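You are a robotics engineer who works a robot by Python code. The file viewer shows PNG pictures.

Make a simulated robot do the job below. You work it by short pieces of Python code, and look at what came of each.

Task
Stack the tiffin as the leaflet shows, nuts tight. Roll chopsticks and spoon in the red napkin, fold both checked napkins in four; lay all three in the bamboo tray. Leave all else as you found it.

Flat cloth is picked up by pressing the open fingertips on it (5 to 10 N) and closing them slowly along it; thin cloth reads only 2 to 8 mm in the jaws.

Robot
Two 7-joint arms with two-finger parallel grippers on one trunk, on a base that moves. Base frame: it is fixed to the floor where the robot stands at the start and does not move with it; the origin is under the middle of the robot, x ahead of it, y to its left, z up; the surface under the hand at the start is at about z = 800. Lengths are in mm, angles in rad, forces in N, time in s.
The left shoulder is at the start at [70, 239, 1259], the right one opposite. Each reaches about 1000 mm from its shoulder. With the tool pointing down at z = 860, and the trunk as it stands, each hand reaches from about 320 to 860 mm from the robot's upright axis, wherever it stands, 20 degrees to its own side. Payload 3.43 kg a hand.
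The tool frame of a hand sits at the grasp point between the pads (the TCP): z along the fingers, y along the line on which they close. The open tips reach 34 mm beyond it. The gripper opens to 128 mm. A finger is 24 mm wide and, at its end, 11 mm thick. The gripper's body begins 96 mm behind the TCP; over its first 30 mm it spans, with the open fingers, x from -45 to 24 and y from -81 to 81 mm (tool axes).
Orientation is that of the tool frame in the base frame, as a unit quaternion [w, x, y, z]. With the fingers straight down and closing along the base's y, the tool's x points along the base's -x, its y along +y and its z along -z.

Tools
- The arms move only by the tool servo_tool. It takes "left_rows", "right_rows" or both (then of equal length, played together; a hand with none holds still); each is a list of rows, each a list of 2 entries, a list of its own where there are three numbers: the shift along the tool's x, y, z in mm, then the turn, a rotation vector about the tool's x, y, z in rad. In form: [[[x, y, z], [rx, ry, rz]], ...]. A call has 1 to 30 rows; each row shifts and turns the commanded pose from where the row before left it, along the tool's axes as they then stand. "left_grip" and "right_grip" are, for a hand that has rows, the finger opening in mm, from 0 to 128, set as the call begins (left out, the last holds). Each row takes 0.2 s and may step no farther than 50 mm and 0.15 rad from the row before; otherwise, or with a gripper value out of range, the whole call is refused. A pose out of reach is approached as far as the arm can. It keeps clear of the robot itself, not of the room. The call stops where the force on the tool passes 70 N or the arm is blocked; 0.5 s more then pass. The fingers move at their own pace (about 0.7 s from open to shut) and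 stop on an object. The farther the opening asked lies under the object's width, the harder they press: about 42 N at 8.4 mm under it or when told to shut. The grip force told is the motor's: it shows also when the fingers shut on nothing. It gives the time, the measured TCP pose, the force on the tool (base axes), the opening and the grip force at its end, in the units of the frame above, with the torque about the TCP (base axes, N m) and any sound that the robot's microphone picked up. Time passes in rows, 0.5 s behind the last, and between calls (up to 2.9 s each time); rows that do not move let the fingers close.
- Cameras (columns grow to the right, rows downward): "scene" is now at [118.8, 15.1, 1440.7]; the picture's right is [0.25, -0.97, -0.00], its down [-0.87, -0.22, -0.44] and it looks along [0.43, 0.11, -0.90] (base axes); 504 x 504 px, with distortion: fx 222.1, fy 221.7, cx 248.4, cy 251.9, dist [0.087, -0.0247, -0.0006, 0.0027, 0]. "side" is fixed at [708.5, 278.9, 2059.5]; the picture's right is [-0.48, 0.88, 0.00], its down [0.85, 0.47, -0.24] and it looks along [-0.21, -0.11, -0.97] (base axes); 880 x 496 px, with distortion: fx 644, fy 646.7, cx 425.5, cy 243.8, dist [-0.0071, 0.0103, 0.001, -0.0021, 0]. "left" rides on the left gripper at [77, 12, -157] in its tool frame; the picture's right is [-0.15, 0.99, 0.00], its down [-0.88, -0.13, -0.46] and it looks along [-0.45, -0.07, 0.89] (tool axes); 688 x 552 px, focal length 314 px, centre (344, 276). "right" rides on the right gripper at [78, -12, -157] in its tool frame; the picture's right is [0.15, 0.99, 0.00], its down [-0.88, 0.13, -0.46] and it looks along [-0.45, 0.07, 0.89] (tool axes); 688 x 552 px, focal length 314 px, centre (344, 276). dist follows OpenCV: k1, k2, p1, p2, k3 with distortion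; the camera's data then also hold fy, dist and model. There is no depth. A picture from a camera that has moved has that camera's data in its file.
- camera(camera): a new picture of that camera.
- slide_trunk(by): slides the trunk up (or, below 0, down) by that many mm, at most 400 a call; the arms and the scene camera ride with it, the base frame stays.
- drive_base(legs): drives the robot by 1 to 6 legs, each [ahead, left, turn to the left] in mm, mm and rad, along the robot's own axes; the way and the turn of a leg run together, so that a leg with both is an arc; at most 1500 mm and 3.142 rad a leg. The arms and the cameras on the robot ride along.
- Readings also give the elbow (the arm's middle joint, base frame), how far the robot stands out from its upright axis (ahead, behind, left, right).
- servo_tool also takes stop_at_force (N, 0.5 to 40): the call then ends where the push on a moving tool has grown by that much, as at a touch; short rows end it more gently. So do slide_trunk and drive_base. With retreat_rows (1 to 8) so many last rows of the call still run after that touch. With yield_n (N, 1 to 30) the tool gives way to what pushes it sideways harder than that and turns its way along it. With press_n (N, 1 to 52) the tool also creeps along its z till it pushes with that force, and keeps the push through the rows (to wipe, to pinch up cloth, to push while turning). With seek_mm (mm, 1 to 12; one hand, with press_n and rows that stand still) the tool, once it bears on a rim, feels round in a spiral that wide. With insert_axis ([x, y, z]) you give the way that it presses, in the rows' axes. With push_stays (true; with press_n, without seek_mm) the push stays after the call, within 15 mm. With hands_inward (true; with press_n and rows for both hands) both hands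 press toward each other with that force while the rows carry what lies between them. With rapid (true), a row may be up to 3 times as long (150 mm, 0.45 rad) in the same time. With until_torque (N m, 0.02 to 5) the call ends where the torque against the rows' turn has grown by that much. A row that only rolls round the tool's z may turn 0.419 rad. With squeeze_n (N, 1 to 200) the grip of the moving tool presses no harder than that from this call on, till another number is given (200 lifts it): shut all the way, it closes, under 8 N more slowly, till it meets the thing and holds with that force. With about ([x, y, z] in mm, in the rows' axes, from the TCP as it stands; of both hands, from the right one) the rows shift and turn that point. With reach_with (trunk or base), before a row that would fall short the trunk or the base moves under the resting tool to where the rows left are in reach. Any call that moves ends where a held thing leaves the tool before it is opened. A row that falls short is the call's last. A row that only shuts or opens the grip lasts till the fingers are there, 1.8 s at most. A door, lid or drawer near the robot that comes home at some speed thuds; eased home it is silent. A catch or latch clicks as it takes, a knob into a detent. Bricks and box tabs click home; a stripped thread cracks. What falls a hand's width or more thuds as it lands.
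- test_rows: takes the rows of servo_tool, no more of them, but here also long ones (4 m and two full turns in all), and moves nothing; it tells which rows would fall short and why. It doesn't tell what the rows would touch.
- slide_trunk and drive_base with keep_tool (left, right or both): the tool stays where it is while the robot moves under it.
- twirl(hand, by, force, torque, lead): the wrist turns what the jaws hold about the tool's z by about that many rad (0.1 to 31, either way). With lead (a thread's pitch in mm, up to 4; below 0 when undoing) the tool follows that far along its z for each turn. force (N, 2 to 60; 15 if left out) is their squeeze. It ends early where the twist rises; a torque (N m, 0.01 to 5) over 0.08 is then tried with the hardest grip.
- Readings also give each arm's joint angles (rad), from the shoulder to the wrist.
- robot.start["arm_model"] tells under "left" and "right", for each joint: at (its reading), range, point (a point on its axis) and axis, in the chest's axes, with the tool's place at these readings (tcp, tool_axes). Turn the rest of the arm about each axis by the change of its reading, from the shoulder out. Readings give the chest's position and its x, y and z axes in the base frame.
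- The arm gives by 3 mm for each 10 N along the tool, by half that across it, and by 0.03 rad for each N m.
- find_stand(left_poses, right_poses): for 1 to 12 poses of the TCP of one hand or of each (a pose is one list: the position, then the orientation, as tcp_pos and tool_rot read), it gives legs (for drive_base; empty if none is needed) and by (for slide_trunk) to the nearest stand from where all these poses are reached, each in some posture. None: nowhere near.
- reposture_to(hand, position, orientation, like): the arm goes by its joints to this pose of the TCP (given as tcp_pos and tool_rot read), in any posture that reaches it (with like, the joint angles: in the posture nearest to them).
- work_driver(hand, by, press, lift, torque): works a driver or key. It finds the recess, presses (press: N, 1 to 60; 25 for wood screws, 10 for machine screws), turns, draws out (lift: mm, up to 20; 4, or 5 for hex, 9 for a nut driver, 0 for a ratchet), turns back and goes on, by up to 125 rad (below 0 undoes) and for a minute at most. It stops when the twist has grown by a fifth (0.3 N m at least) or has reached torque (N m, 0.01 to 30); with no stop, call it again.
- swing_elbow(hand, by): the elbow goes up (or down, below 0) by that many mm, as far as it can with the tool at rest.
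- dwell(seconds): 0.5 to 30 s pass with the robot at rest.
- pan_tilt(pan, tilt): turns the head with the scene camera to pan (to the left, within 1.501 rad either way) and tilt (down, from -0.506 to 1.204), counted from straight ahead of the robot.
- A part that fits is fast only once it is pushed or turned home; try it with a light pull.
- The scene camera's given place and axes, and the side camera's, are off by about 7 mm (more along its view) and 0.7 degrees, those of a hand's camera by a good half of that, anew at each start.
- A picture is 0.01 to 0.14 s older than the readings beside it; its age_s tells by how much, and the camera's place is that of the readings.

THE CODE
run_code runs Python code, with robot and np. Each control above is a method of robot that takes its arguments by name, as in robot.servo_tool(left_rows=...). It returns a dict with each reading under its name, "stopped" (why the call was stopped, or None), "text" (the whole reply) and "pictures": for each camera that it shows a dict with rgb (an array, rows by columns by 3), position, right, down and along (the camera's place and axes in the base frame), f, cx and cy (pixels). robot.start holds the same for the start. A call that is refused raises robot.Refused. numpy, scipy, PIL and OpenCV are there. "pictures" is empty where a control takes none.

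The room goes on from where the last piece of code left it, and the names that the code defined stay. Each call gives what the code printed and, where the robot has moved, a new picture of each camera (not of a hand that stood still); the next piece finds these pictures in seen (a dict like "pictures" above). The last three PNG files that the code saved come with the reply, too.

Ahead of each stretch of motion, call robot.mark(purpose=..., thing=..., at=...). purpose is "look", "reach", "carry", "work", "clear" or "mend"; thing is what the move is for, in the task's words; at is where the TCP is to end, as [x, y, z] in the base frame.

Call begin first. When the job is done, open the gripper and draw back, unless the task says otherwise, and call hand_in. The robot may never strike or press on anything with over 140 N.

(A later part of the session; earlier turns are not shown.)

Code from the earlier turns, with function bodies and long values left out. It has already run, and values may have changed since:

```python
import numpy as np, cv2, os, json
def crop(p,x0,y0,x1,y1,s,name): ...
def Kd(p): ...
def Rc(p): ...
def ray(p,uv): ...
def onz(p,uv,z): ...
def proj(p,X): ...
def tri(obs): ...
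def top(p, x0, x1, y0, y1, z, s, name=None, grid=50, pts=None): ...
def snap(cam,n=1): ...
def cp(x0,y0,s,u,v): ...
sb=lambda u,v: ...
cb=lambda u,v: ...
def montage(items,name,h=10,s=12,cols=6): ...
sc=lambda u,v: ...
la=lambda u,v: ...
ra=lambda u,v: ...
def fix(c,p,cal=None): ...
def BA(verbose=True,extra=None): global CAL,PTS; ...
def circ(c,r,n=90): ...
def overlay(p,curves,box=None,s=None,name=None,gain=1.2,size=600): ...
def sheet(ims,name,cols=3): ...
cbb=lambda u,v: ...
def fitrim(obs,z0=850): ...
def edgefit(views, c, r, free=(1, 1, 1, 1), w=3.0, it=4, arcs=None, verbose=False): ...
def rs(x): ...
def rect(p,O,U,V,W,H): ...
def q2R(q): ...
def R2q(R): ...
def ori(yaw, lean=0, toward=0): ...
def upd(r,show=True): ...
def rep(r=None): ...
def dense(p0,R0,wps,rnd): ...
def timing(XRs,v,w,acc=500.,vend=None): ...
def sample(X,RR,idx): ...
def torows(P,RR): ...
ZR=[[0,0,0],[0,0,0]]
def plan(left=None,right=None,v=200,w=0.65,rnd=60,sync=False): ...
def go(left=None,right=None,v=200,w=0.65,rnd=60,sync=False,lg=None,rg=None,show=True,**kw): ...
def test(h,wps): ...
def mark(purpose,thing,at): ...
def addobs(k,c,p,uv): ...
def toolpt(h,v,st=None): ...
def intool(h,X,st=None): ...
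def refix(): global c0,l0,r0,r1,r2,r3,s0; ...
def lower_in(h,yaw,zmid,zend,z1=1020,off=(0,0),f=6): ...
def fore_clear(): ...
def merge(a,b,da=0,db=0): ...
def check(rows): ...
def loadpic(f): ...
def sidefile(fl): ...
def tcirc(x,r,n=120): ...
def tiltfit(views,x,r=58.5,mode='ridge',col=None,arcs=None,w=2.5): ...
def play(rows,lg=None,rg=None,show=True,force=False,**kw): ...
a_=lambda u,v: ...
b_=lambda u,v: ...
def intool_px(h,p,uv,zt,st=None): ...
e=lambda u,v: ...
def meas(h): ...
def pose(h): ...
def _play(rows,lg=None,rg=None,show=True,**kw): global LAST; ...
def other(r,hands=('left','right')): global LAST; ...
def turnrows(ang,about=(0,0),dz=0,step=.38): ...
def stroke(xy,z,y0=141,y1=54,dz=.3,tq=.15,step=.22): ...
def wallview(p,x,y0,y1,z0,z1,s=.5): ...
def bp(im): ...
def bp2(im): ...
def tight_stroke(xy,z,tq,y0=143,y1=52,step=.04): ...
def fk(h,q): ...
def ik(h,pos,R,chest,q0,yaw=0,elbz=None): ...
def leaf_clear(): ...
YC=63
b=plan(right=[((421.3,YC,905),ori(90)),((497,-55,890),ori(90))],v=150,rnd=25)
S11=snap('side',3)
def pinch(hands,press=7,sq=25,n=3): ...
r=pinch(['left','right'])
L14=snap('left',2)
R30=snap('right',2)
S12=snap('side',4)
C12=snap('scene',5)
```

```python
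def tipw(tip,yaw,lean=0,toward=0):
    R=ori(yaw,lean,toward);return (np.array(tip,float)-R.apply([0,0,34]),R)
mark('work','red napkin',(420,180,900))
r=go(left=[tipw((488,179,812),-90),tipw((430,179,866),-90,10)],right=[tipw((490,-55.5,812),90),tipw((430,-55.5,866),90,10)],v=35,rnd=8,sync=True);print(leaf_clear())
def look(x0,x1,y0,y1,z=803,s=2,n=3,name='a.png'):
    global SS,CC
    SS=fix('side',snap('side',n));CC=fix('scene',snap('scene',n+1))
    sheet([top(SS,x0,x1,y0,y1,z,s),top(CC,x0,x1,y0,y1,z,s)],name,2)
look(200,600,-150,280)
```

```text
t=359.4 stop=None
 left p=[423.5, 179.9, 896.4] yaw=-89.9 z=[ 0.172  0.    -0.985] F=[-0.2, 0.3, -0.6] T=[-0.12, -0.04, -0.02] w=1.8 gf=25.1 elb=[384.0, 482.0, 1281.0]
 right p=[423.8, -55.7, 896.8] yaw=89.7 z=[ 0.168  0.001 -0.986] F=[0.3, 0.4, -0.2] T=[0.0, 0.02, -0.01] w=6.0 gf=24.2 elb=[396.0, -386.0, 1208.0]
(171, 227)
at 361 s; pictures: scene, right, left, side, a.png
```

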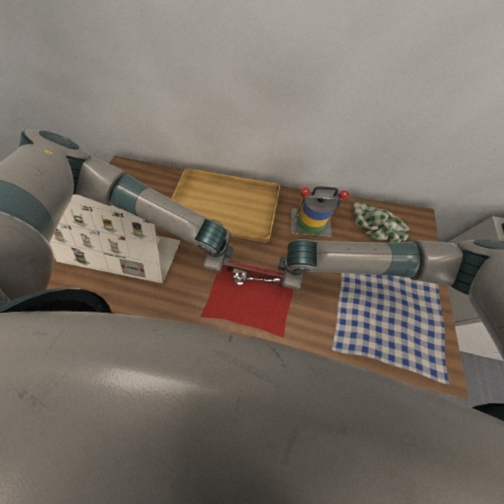

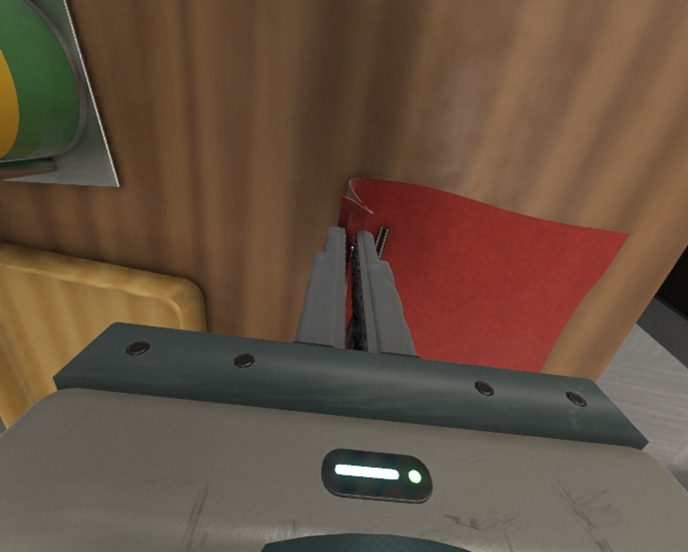

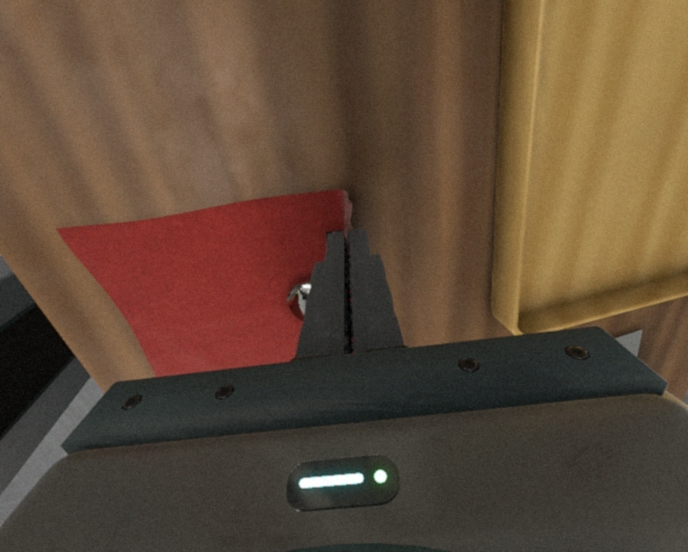

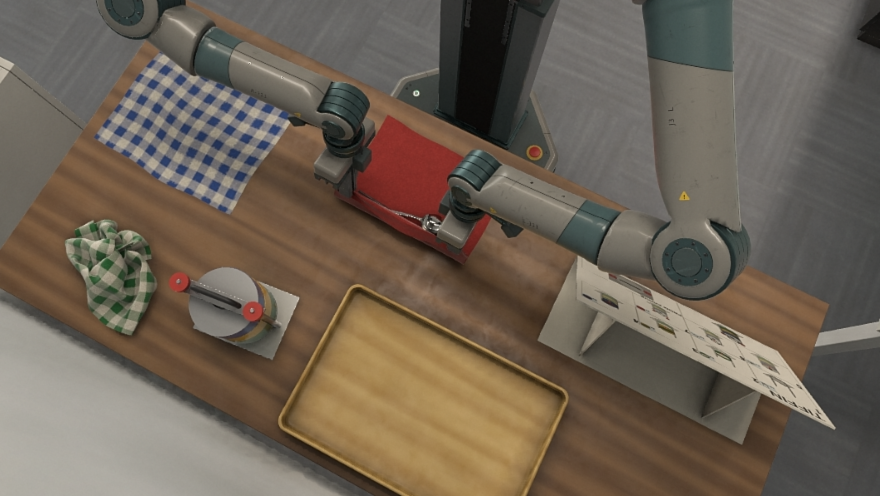

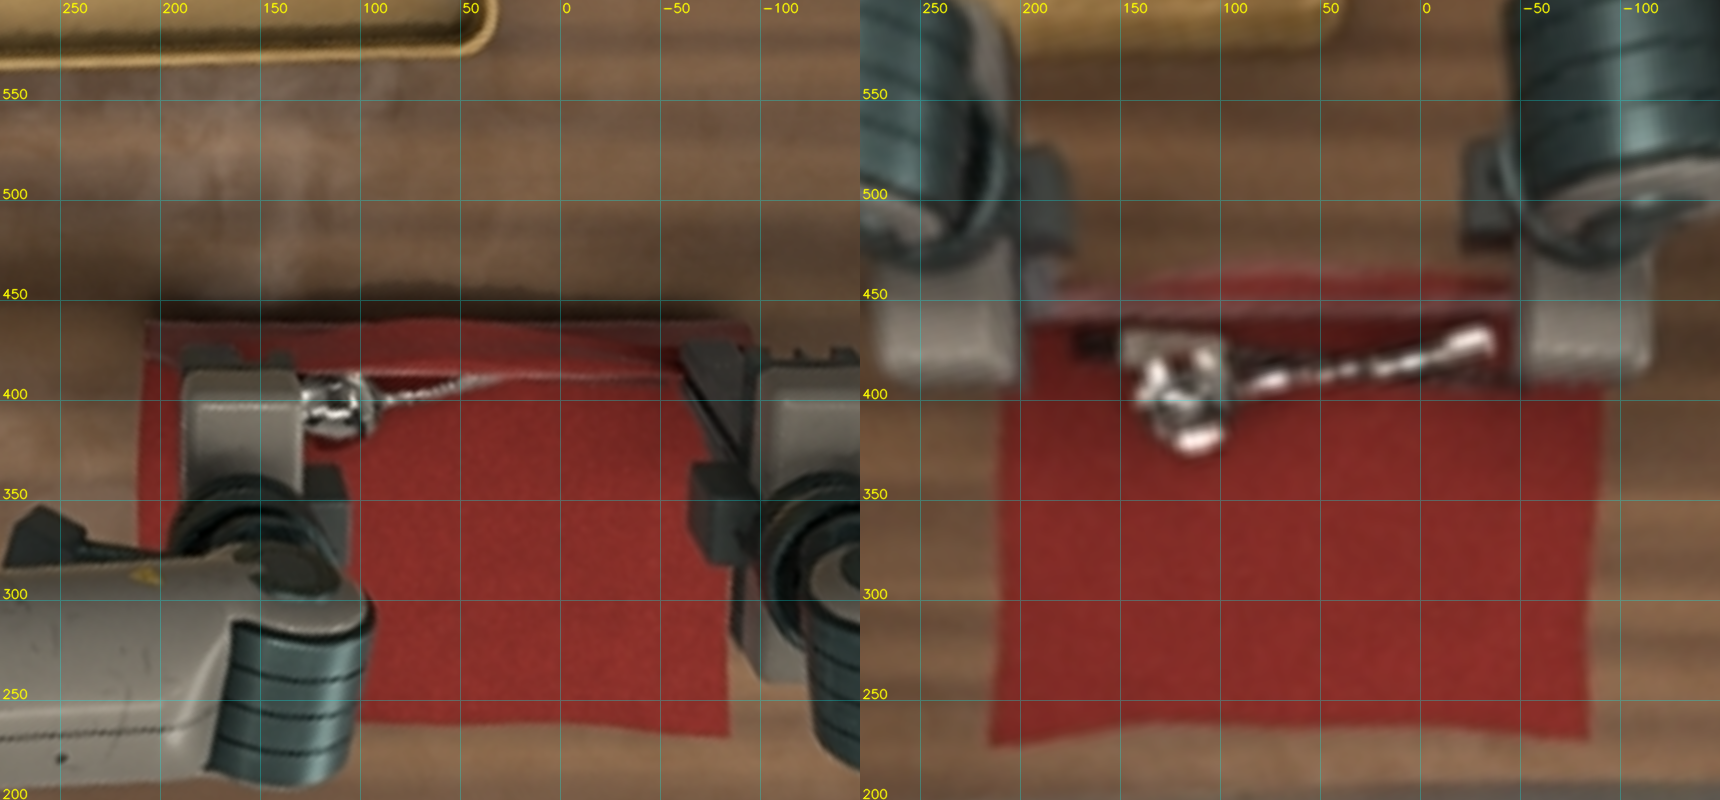

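```python
r=go(left=[tipw((408,179,852),-90,28),tipw((385,179,820),-90,45)],right=[tipw((408,-55.5,850),90,28),tipw((383,-55.5,817),90,45)],v=70,rnd=15,sync=True,w=.45);print(leaf_clear())
if not r['stopped']:
    mark('clear','red napkin',(260,180,900))
    rows=plan(left=[tipw((355,179,842),-90,45),tipw((258,181,870),-90,0)],right=[tipw((353,-55.5,840),90,45),tipw((262,-53,870),90,0)],v=110,rnd=20,sync=True,w=.6)
    for h in rows: rows[h]=[ZR]+rows[h]
    r=play(rows,lg=30,rg=30)
look(200,600,-150,280)
```

```text
t=365.0 stop=None
 left p=[360.6, 179.2, 842.5] yaw=-90.1 z=[ 0.708  0.003 -0.706] F=[-0.9, 2.4, -0.7] T=[-0.31, -0.21, -0.27] w=1.8 gf=25.4 elb=[294.0, 464.0, 1159.0]
 right p=[358.7, -54.8, 839.8] yaw=89.8 z=[ 0.707 -0.006 -0.707] F=[1.5, 0.5, -0.1] T=[-0.07, 0.12, -0.04] w=5.8 gf=22.9 elb=[317.0, -349.0, 1114.0]
(187, 187)
t=368.9 stop=None
 left p=[258.3, 181.3, 903.1] yaw=-89.8 z=[ 0.  0. -1.] F=[-0.1, 0.1, -0.8] T=[-0.03, -0.01, 0.02] w=29.8 gf=0.0 elb=[317.0, 504.0, 1216.0]
 right p=[262.2, -53.0, 902.4] yaw=90.1 z=[-0.     0.003 -1.   ] F=[-0.1, 0.5, 0.3] T=[-0.1, -0.03, -0.02] w=29.8 gf=0.0 elb=[334.0, -384.0, 1141.0]
at 369 s; pictures: scene, right, left, side, a.png
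```

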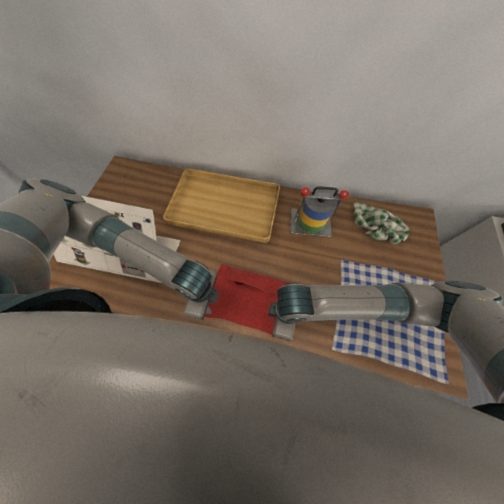

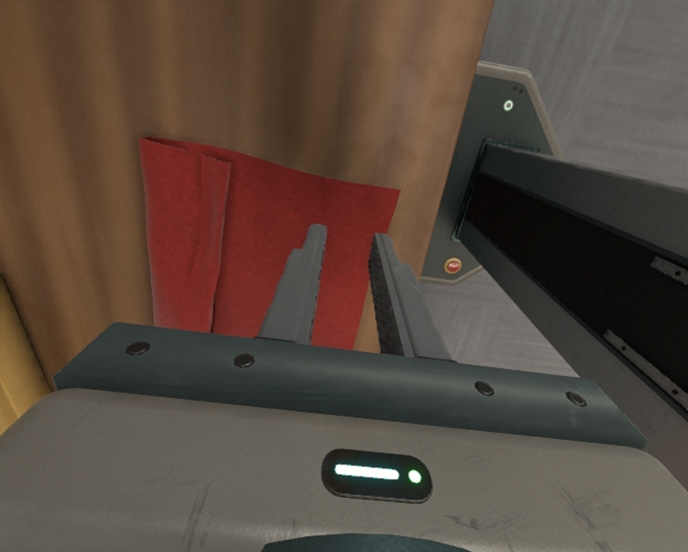

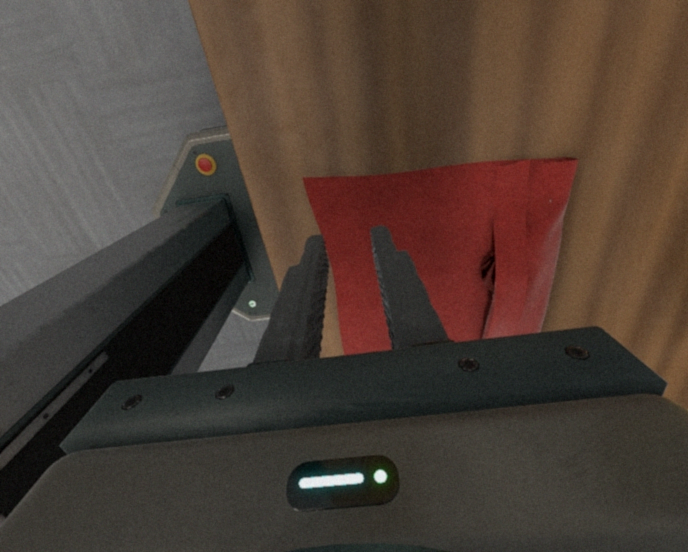

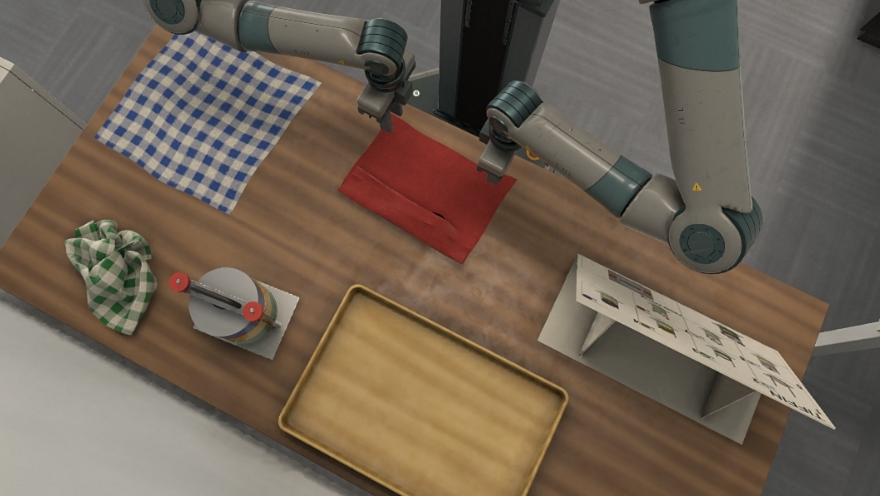

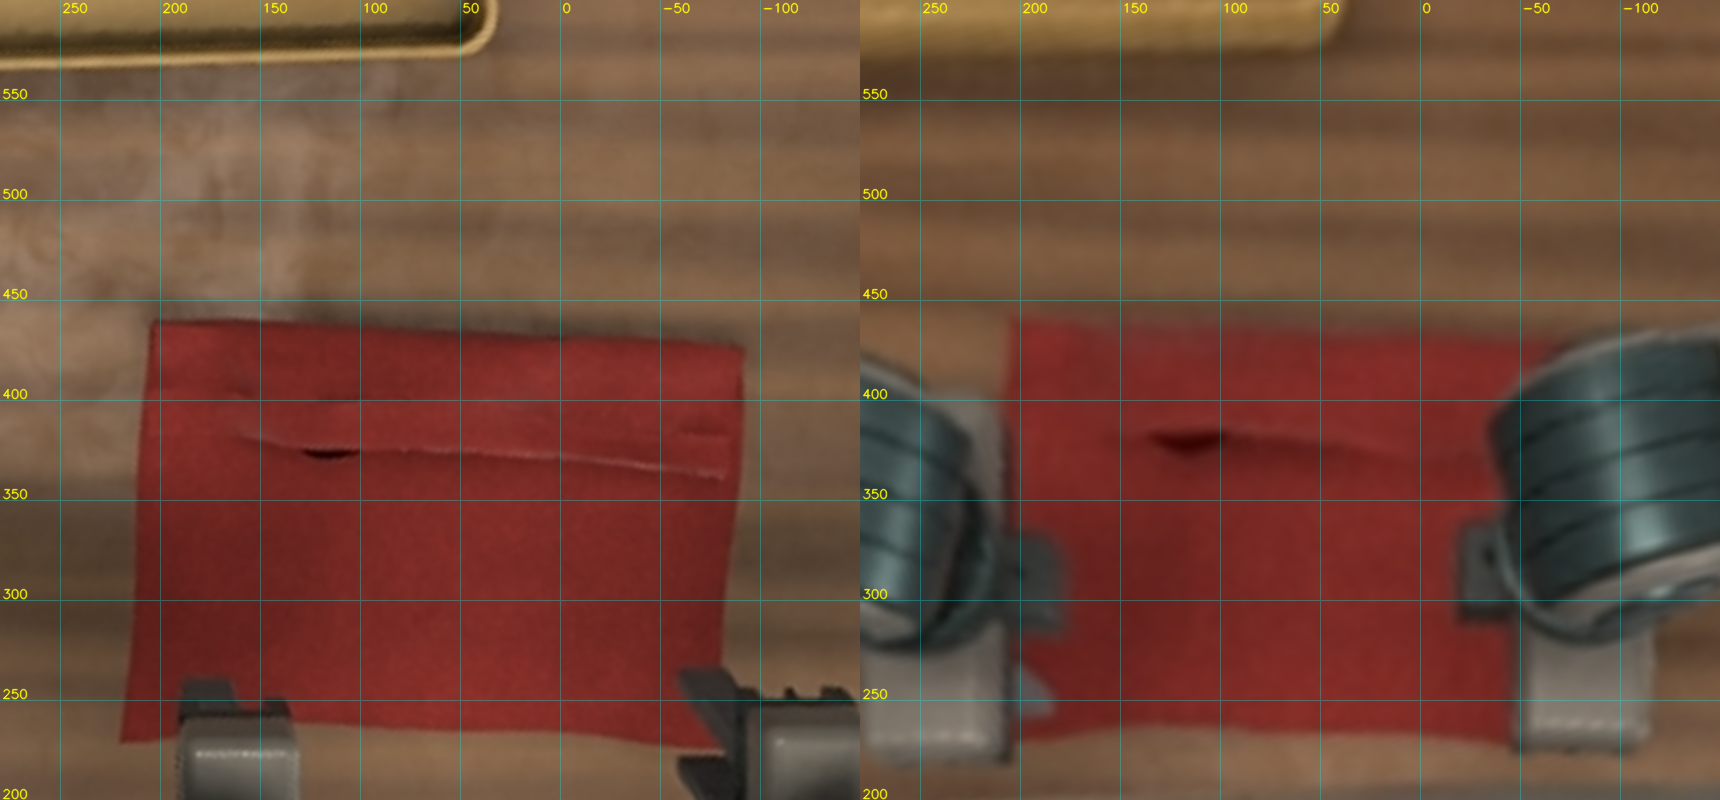

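```python
R31=snap('right',4);L15=snap('left',5)
def zoom(p,x0,y0,x1,y1,s,g=1.5): return np.clip(cv2.resize(np.ascontiguousarray(p['rgb'][y0:y1,x0:x1]),None,fx=s,fy=s,interpolation=cv2.INTER_CUBIC)*g,0,255).astype(np.uint8)
sheet([zoom(R31,125,120,265,260,6),zoom(L15,455,145,595,345,5)],'a.png',2)
sheet([zoom(R30,320,180,400,250,10),zoom(L14,310,180,390,250,10)],'b.png',2)
```

```text
at 369 s; pictures: a.png, b.png
```

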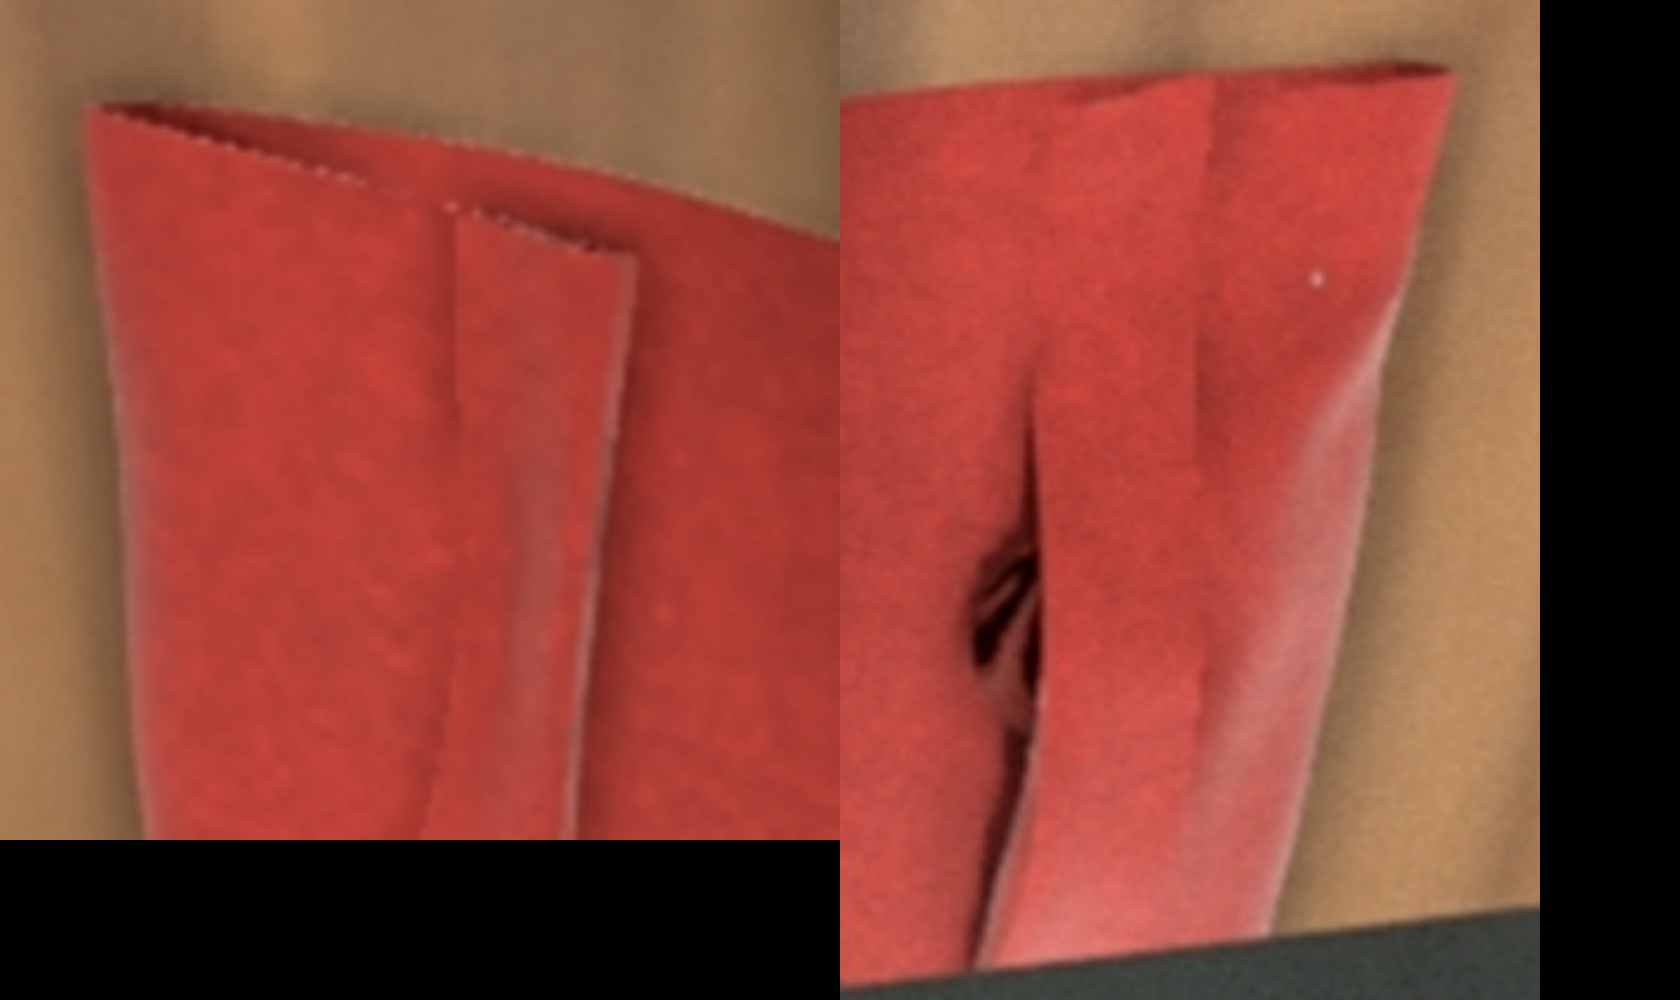

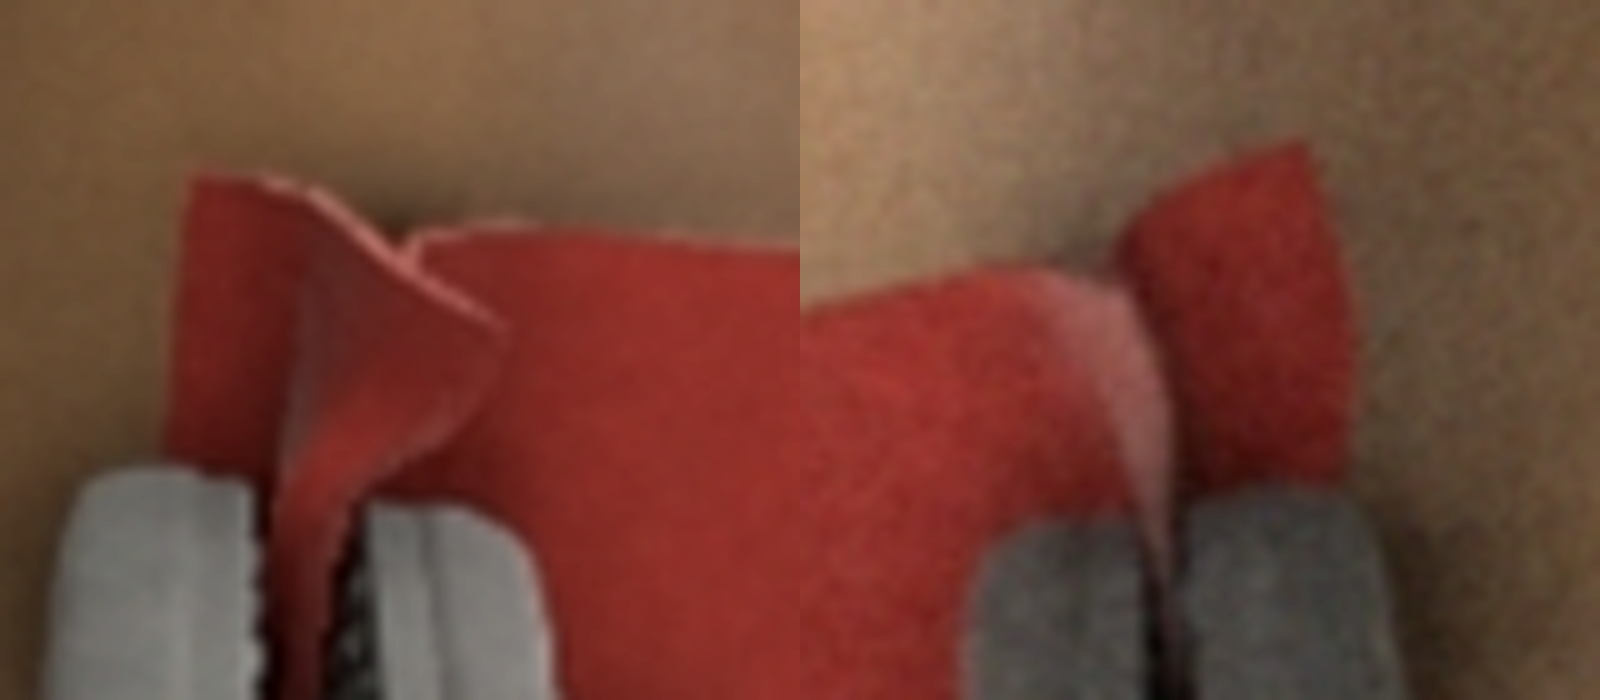

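```python
sheet([top(fix('left',L15),200,460,100,260,801,3.5,grid=20),top(fix('right',R31),200,460,-120,40,801,3.5,grid=20)],'a.png',2)
```

```text
at 369 s; pictures: a.png
```

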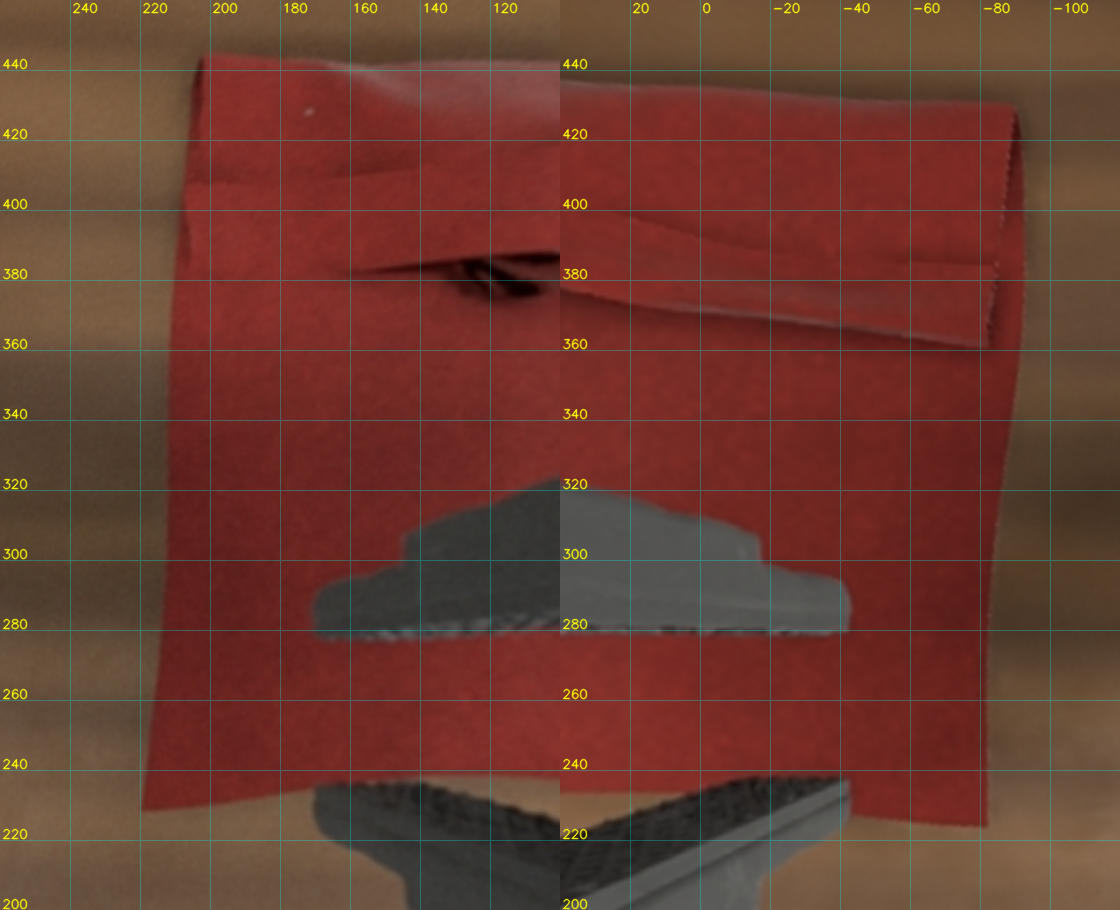

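```python
def pinch(hands,press=6,sq=25,n=2):
    r=play({h:[ZR]*n for h in hands},press_n=press,force=True,show=False)
    if r['stopped']: rep(r);return r
    r=play({h:[ZR]*2 for h in hands},lg=0,rg=0,press_n=press,squeeze_n=7,force=True)
    return r
mark('reach','red napkin',(247.5,188,835))
r=go(left=[((247.5,188,865),ori(-90)),((247.5,188,837.5),ori(-90))],right=[((241,-52,865),ori(90)),((241,-52,837.5),ori(90))],v=100,rnd=15,lg=20,rg=20)
mark('work','red napkin',(247.5,188,835))
r=pinch(['left','right'])
L16=snap('left',3);R32=snap('right',3)
sheet([zoom(R32,300,170,420,270,7),zoom(L16,290,170,410,270,7)],'a.png',2)
```

```text
t=370.5 stop=None
 left p=[247.0, 188.9, 837.0] yaw=-89.8 z=[-0.003 -0.    -1.   ] F=[-0.4, 0.3, -0.2] T=[-0.07, -0.08, 0.03] w=20.5 gf=0.2 elb=[298.0, 500.0, 1193.0]
 right p=[241.0, -51.7, 836.5] yaw=90.0 z=[ 0.     0.003 -1.   ] F=[-0.1, -0.3, 0.4] T=[0.05, -0.03, 0.01] w=20.0 gf=0.0 elb=[305.0, -382.0, 1116.0]
t=372.7 stop=None
 left p=[247.2, 188.5, 835.2] yaw=-90.0 z=[-0.004 -0.001 -1.   ] F=[-0.6, 0.6, 7.2] T=[-0.03, -0.05, 0.02] w=2.0 gf=6.9 elb=[298.0, 500.0, 1192.0]
 right p=[240.7, -51.7, 835.6] yaw=90.2 z=[-0.001 -0.004 -1.   ] F=[-0.4, 1.0, 4.9] T=[0.05, -0.1, -0.01] w=2.0 gf=16.1 elb=[305.0, -381.0, 1116.0]
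at 374 s; pictures: scene, right, left, side, a.png
```

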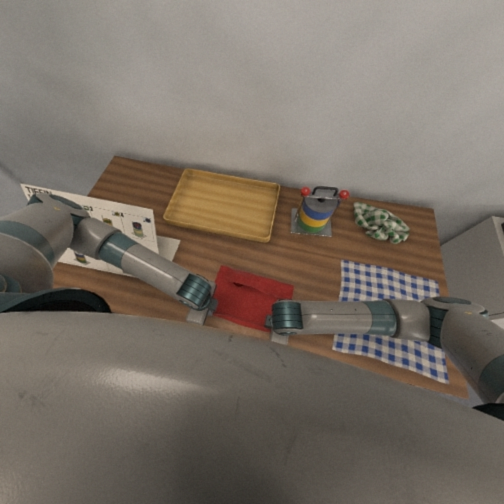

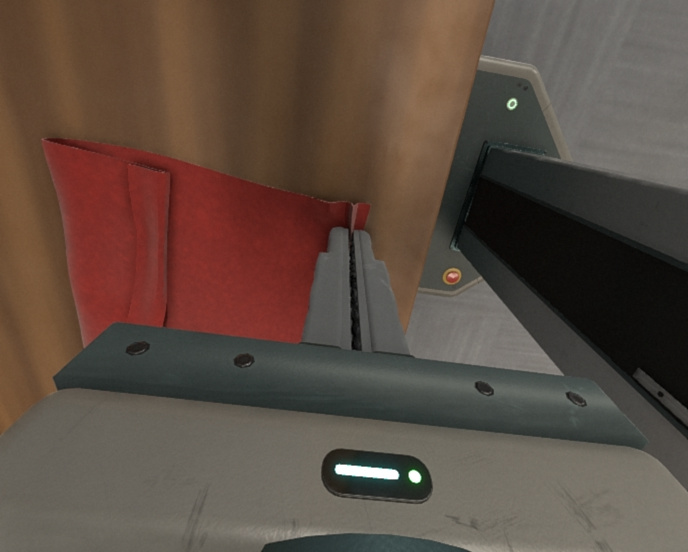

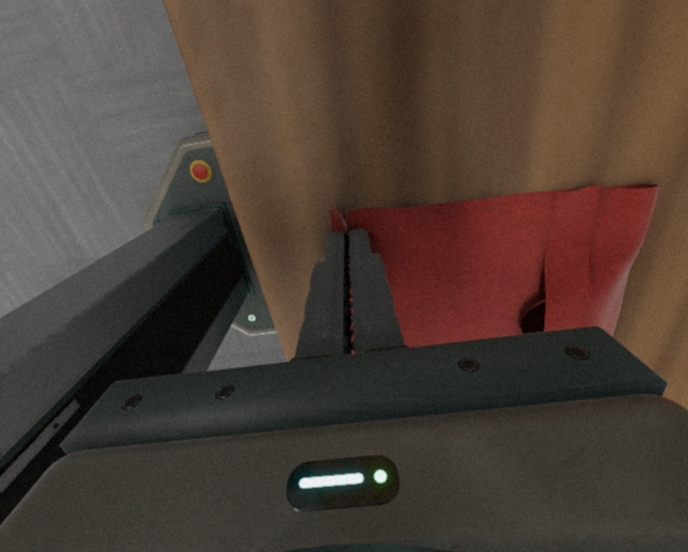

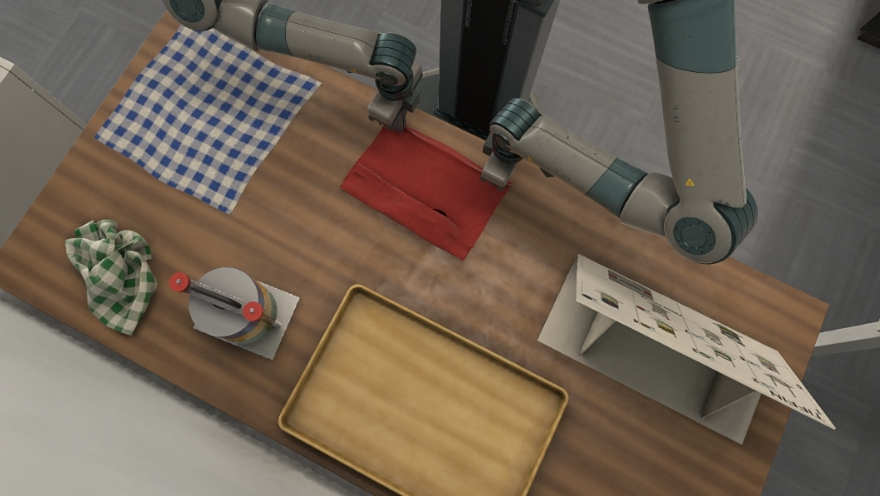

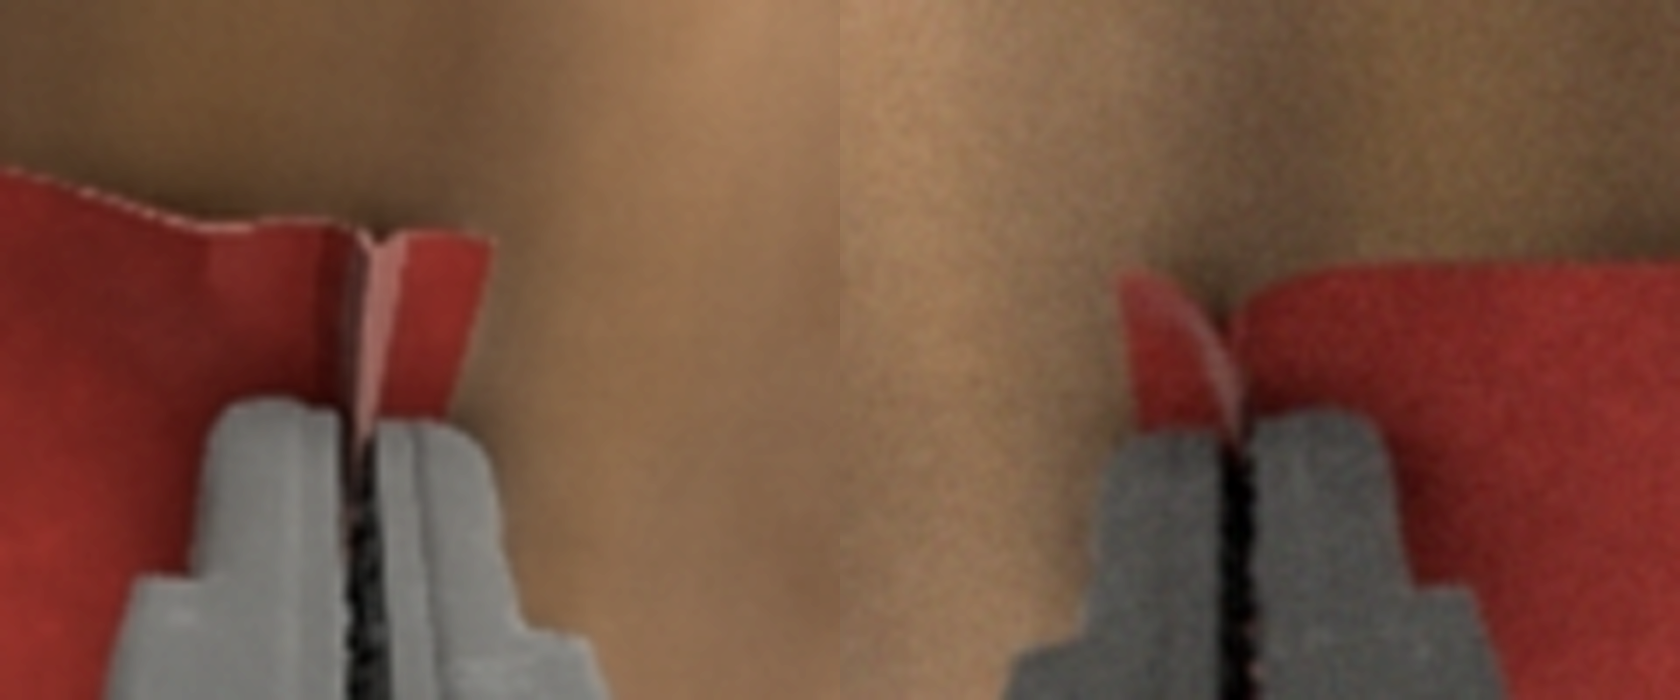

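```python
look(200,600,-150,280,name='a.png')
mark('work','red napkin',(470,175,842))
Lw=[tipw((255,188,815),-90),tipw((295,186,855),-90),tipw((360,182,888),-90,5,180),tipw((430,178,860),-90,15,180),tipw((468,176,811),-90,25,180)]
Rw=[tipw((248,-52,815),90),tipw((286,-54,853),90),tipw((347,-57,884),90,5,180),tipw((415,-61,858),90,15,180),tipw((452,-63,811),90,25,180)]
r=go(left=Lw,right=Rw,v=85,rnd=35,sync=True,lg=0,rg=0,squeeze_n=25);print(leaf_clear())
look(200,600,-150,280,name='b.png')
```

```text
t=383.4 stop=None
 left p=[482.4, 175.4, 839.8] yaw=-90.2 z=[-0.42  -0.005 -0.908] F=[0.5, -1.3, -0.4] T=[0.17, 0.09, -0.09] w=1.8 gf=25.3 elb=[406.0, 405.0, 1237.0]
 right p=[467.4, -63.5, 840.6] yaw=89.7 z=[-0.424 -0.    -0.906] F=[-0.7, 0.2, 0.6] T=[0.01, -0.19, 0.0] w=1.8 gf=25.7 elb=[395.0, -330.0, 1181.0]
(130, 179)
at 385 s; pictures: scene, right, left, side, a.png, b.png
```

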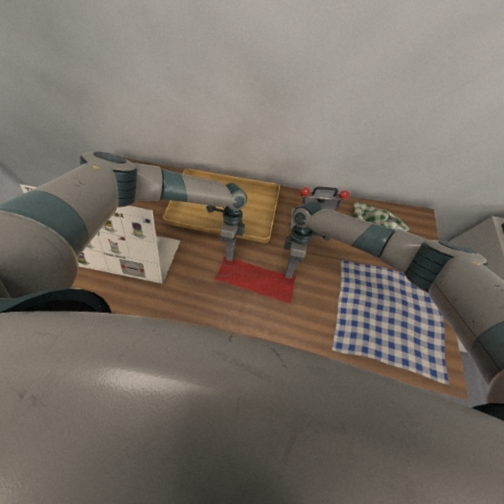

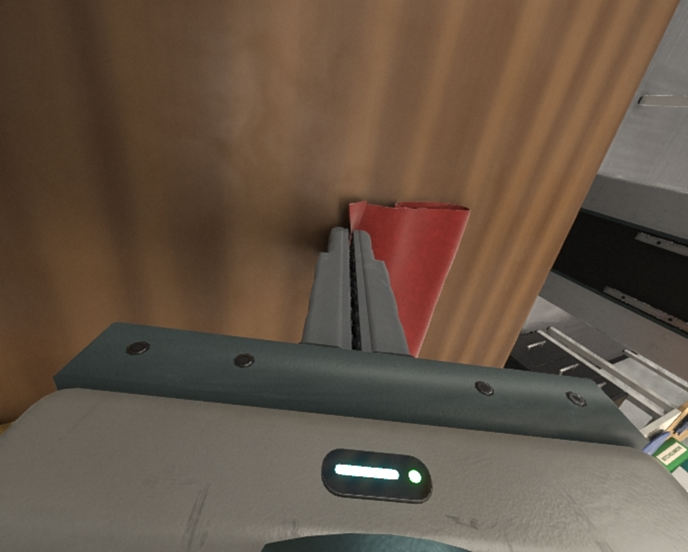

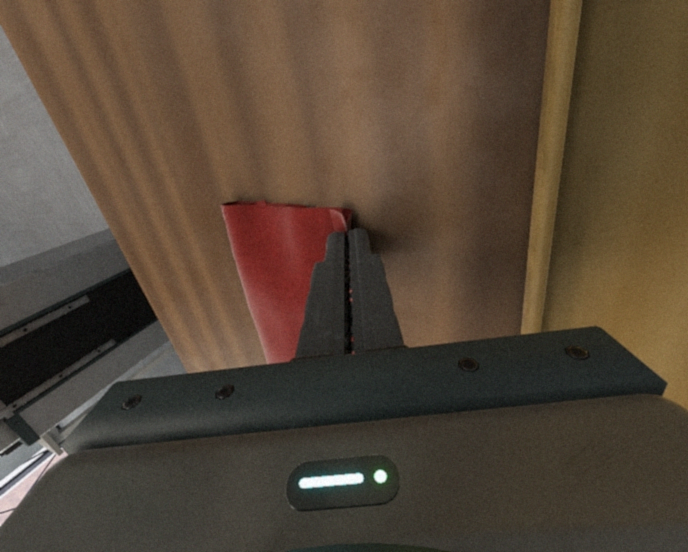

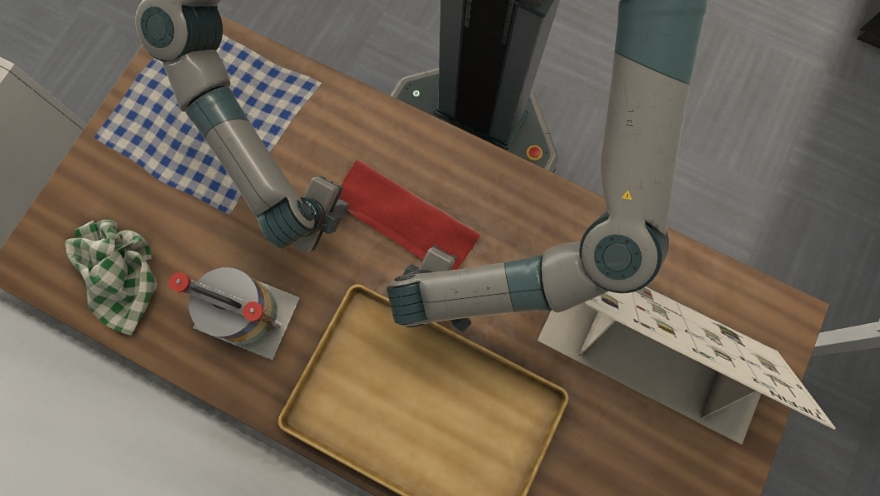

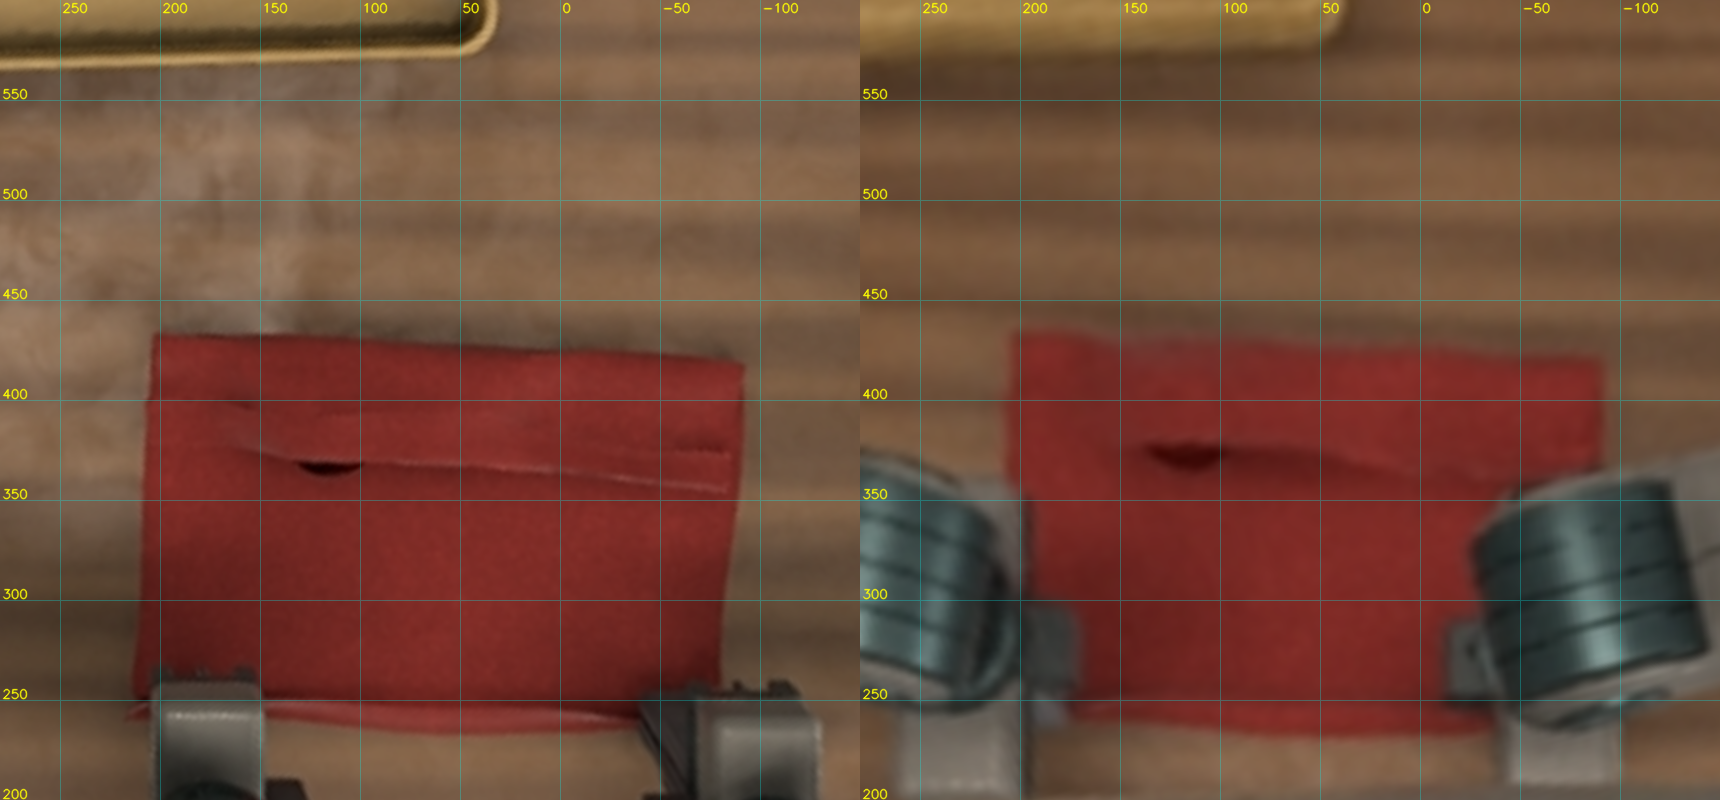

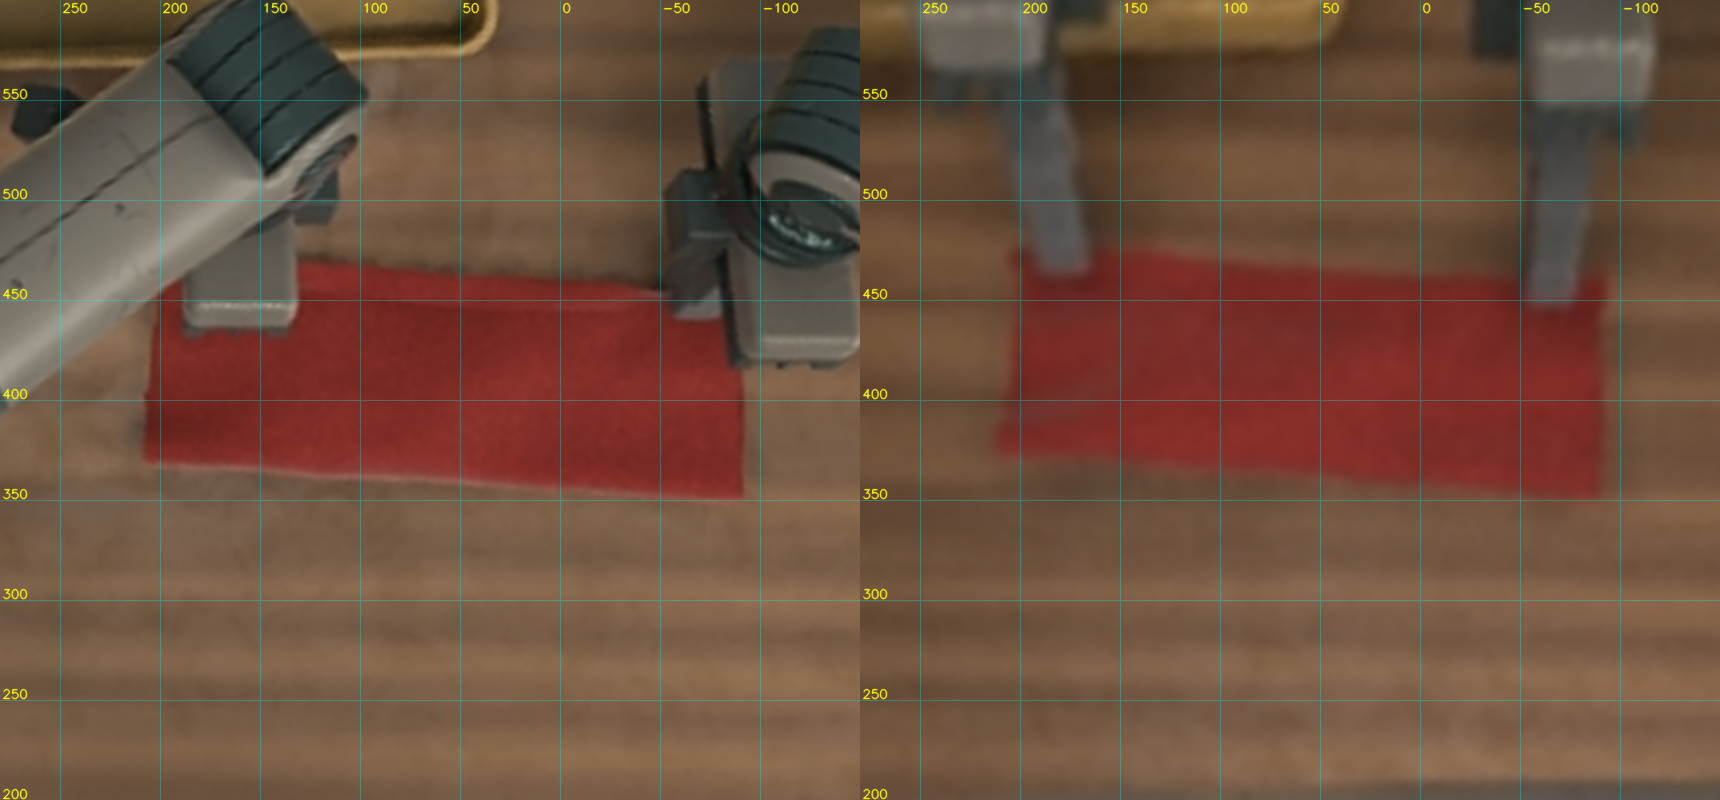

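```python
mark('clear','red napkin',(394,65,885))
rows=plan(left=[tipw((485,176,840),-90,25,180),((440,120,900),None),((394,65,890),ori(-93.5))],right=[tipw((469,-63,840),90,25,180),((450,-150,910),None),((420,-300,930),ori(90))],v=130,rnd=[20,50],w=.6)
for h in rows: rows[h]=[ZR]+rows[h]
r=play(rows,lg=84,rg=20)
look(280,560,-130,250,s=2.3)
L17=snap('left',4);top(fix('left',L17),300,520,-100,230,805,3.5,'b.png',grid=20)
```

```text
t=394.3 stop=None
 left p=[393.5, 64.8, 889.0] yaw=-93.6 z=[ 0.003 -0.    -1.   ] F=[-0.3, 0.4, -0.4] T=[-0.09, -0.05, 0.01] w=83.5 gf=0.1 elb=[414.0, 385.0, 1235.0]
 right p=[418.8, -300.6, 928.5] yaw=89.8 z=[ 0.001  0.001 -1.   ] F=[-0.3, 0.5, 0.7] T=[-0.09, -0.06, -0.01] w=19.8 gf=0.1 elb=[270.0, -582.0, 1284.0]
at 394 s; pictures: scene, right, left, side, a.png, b.png
```

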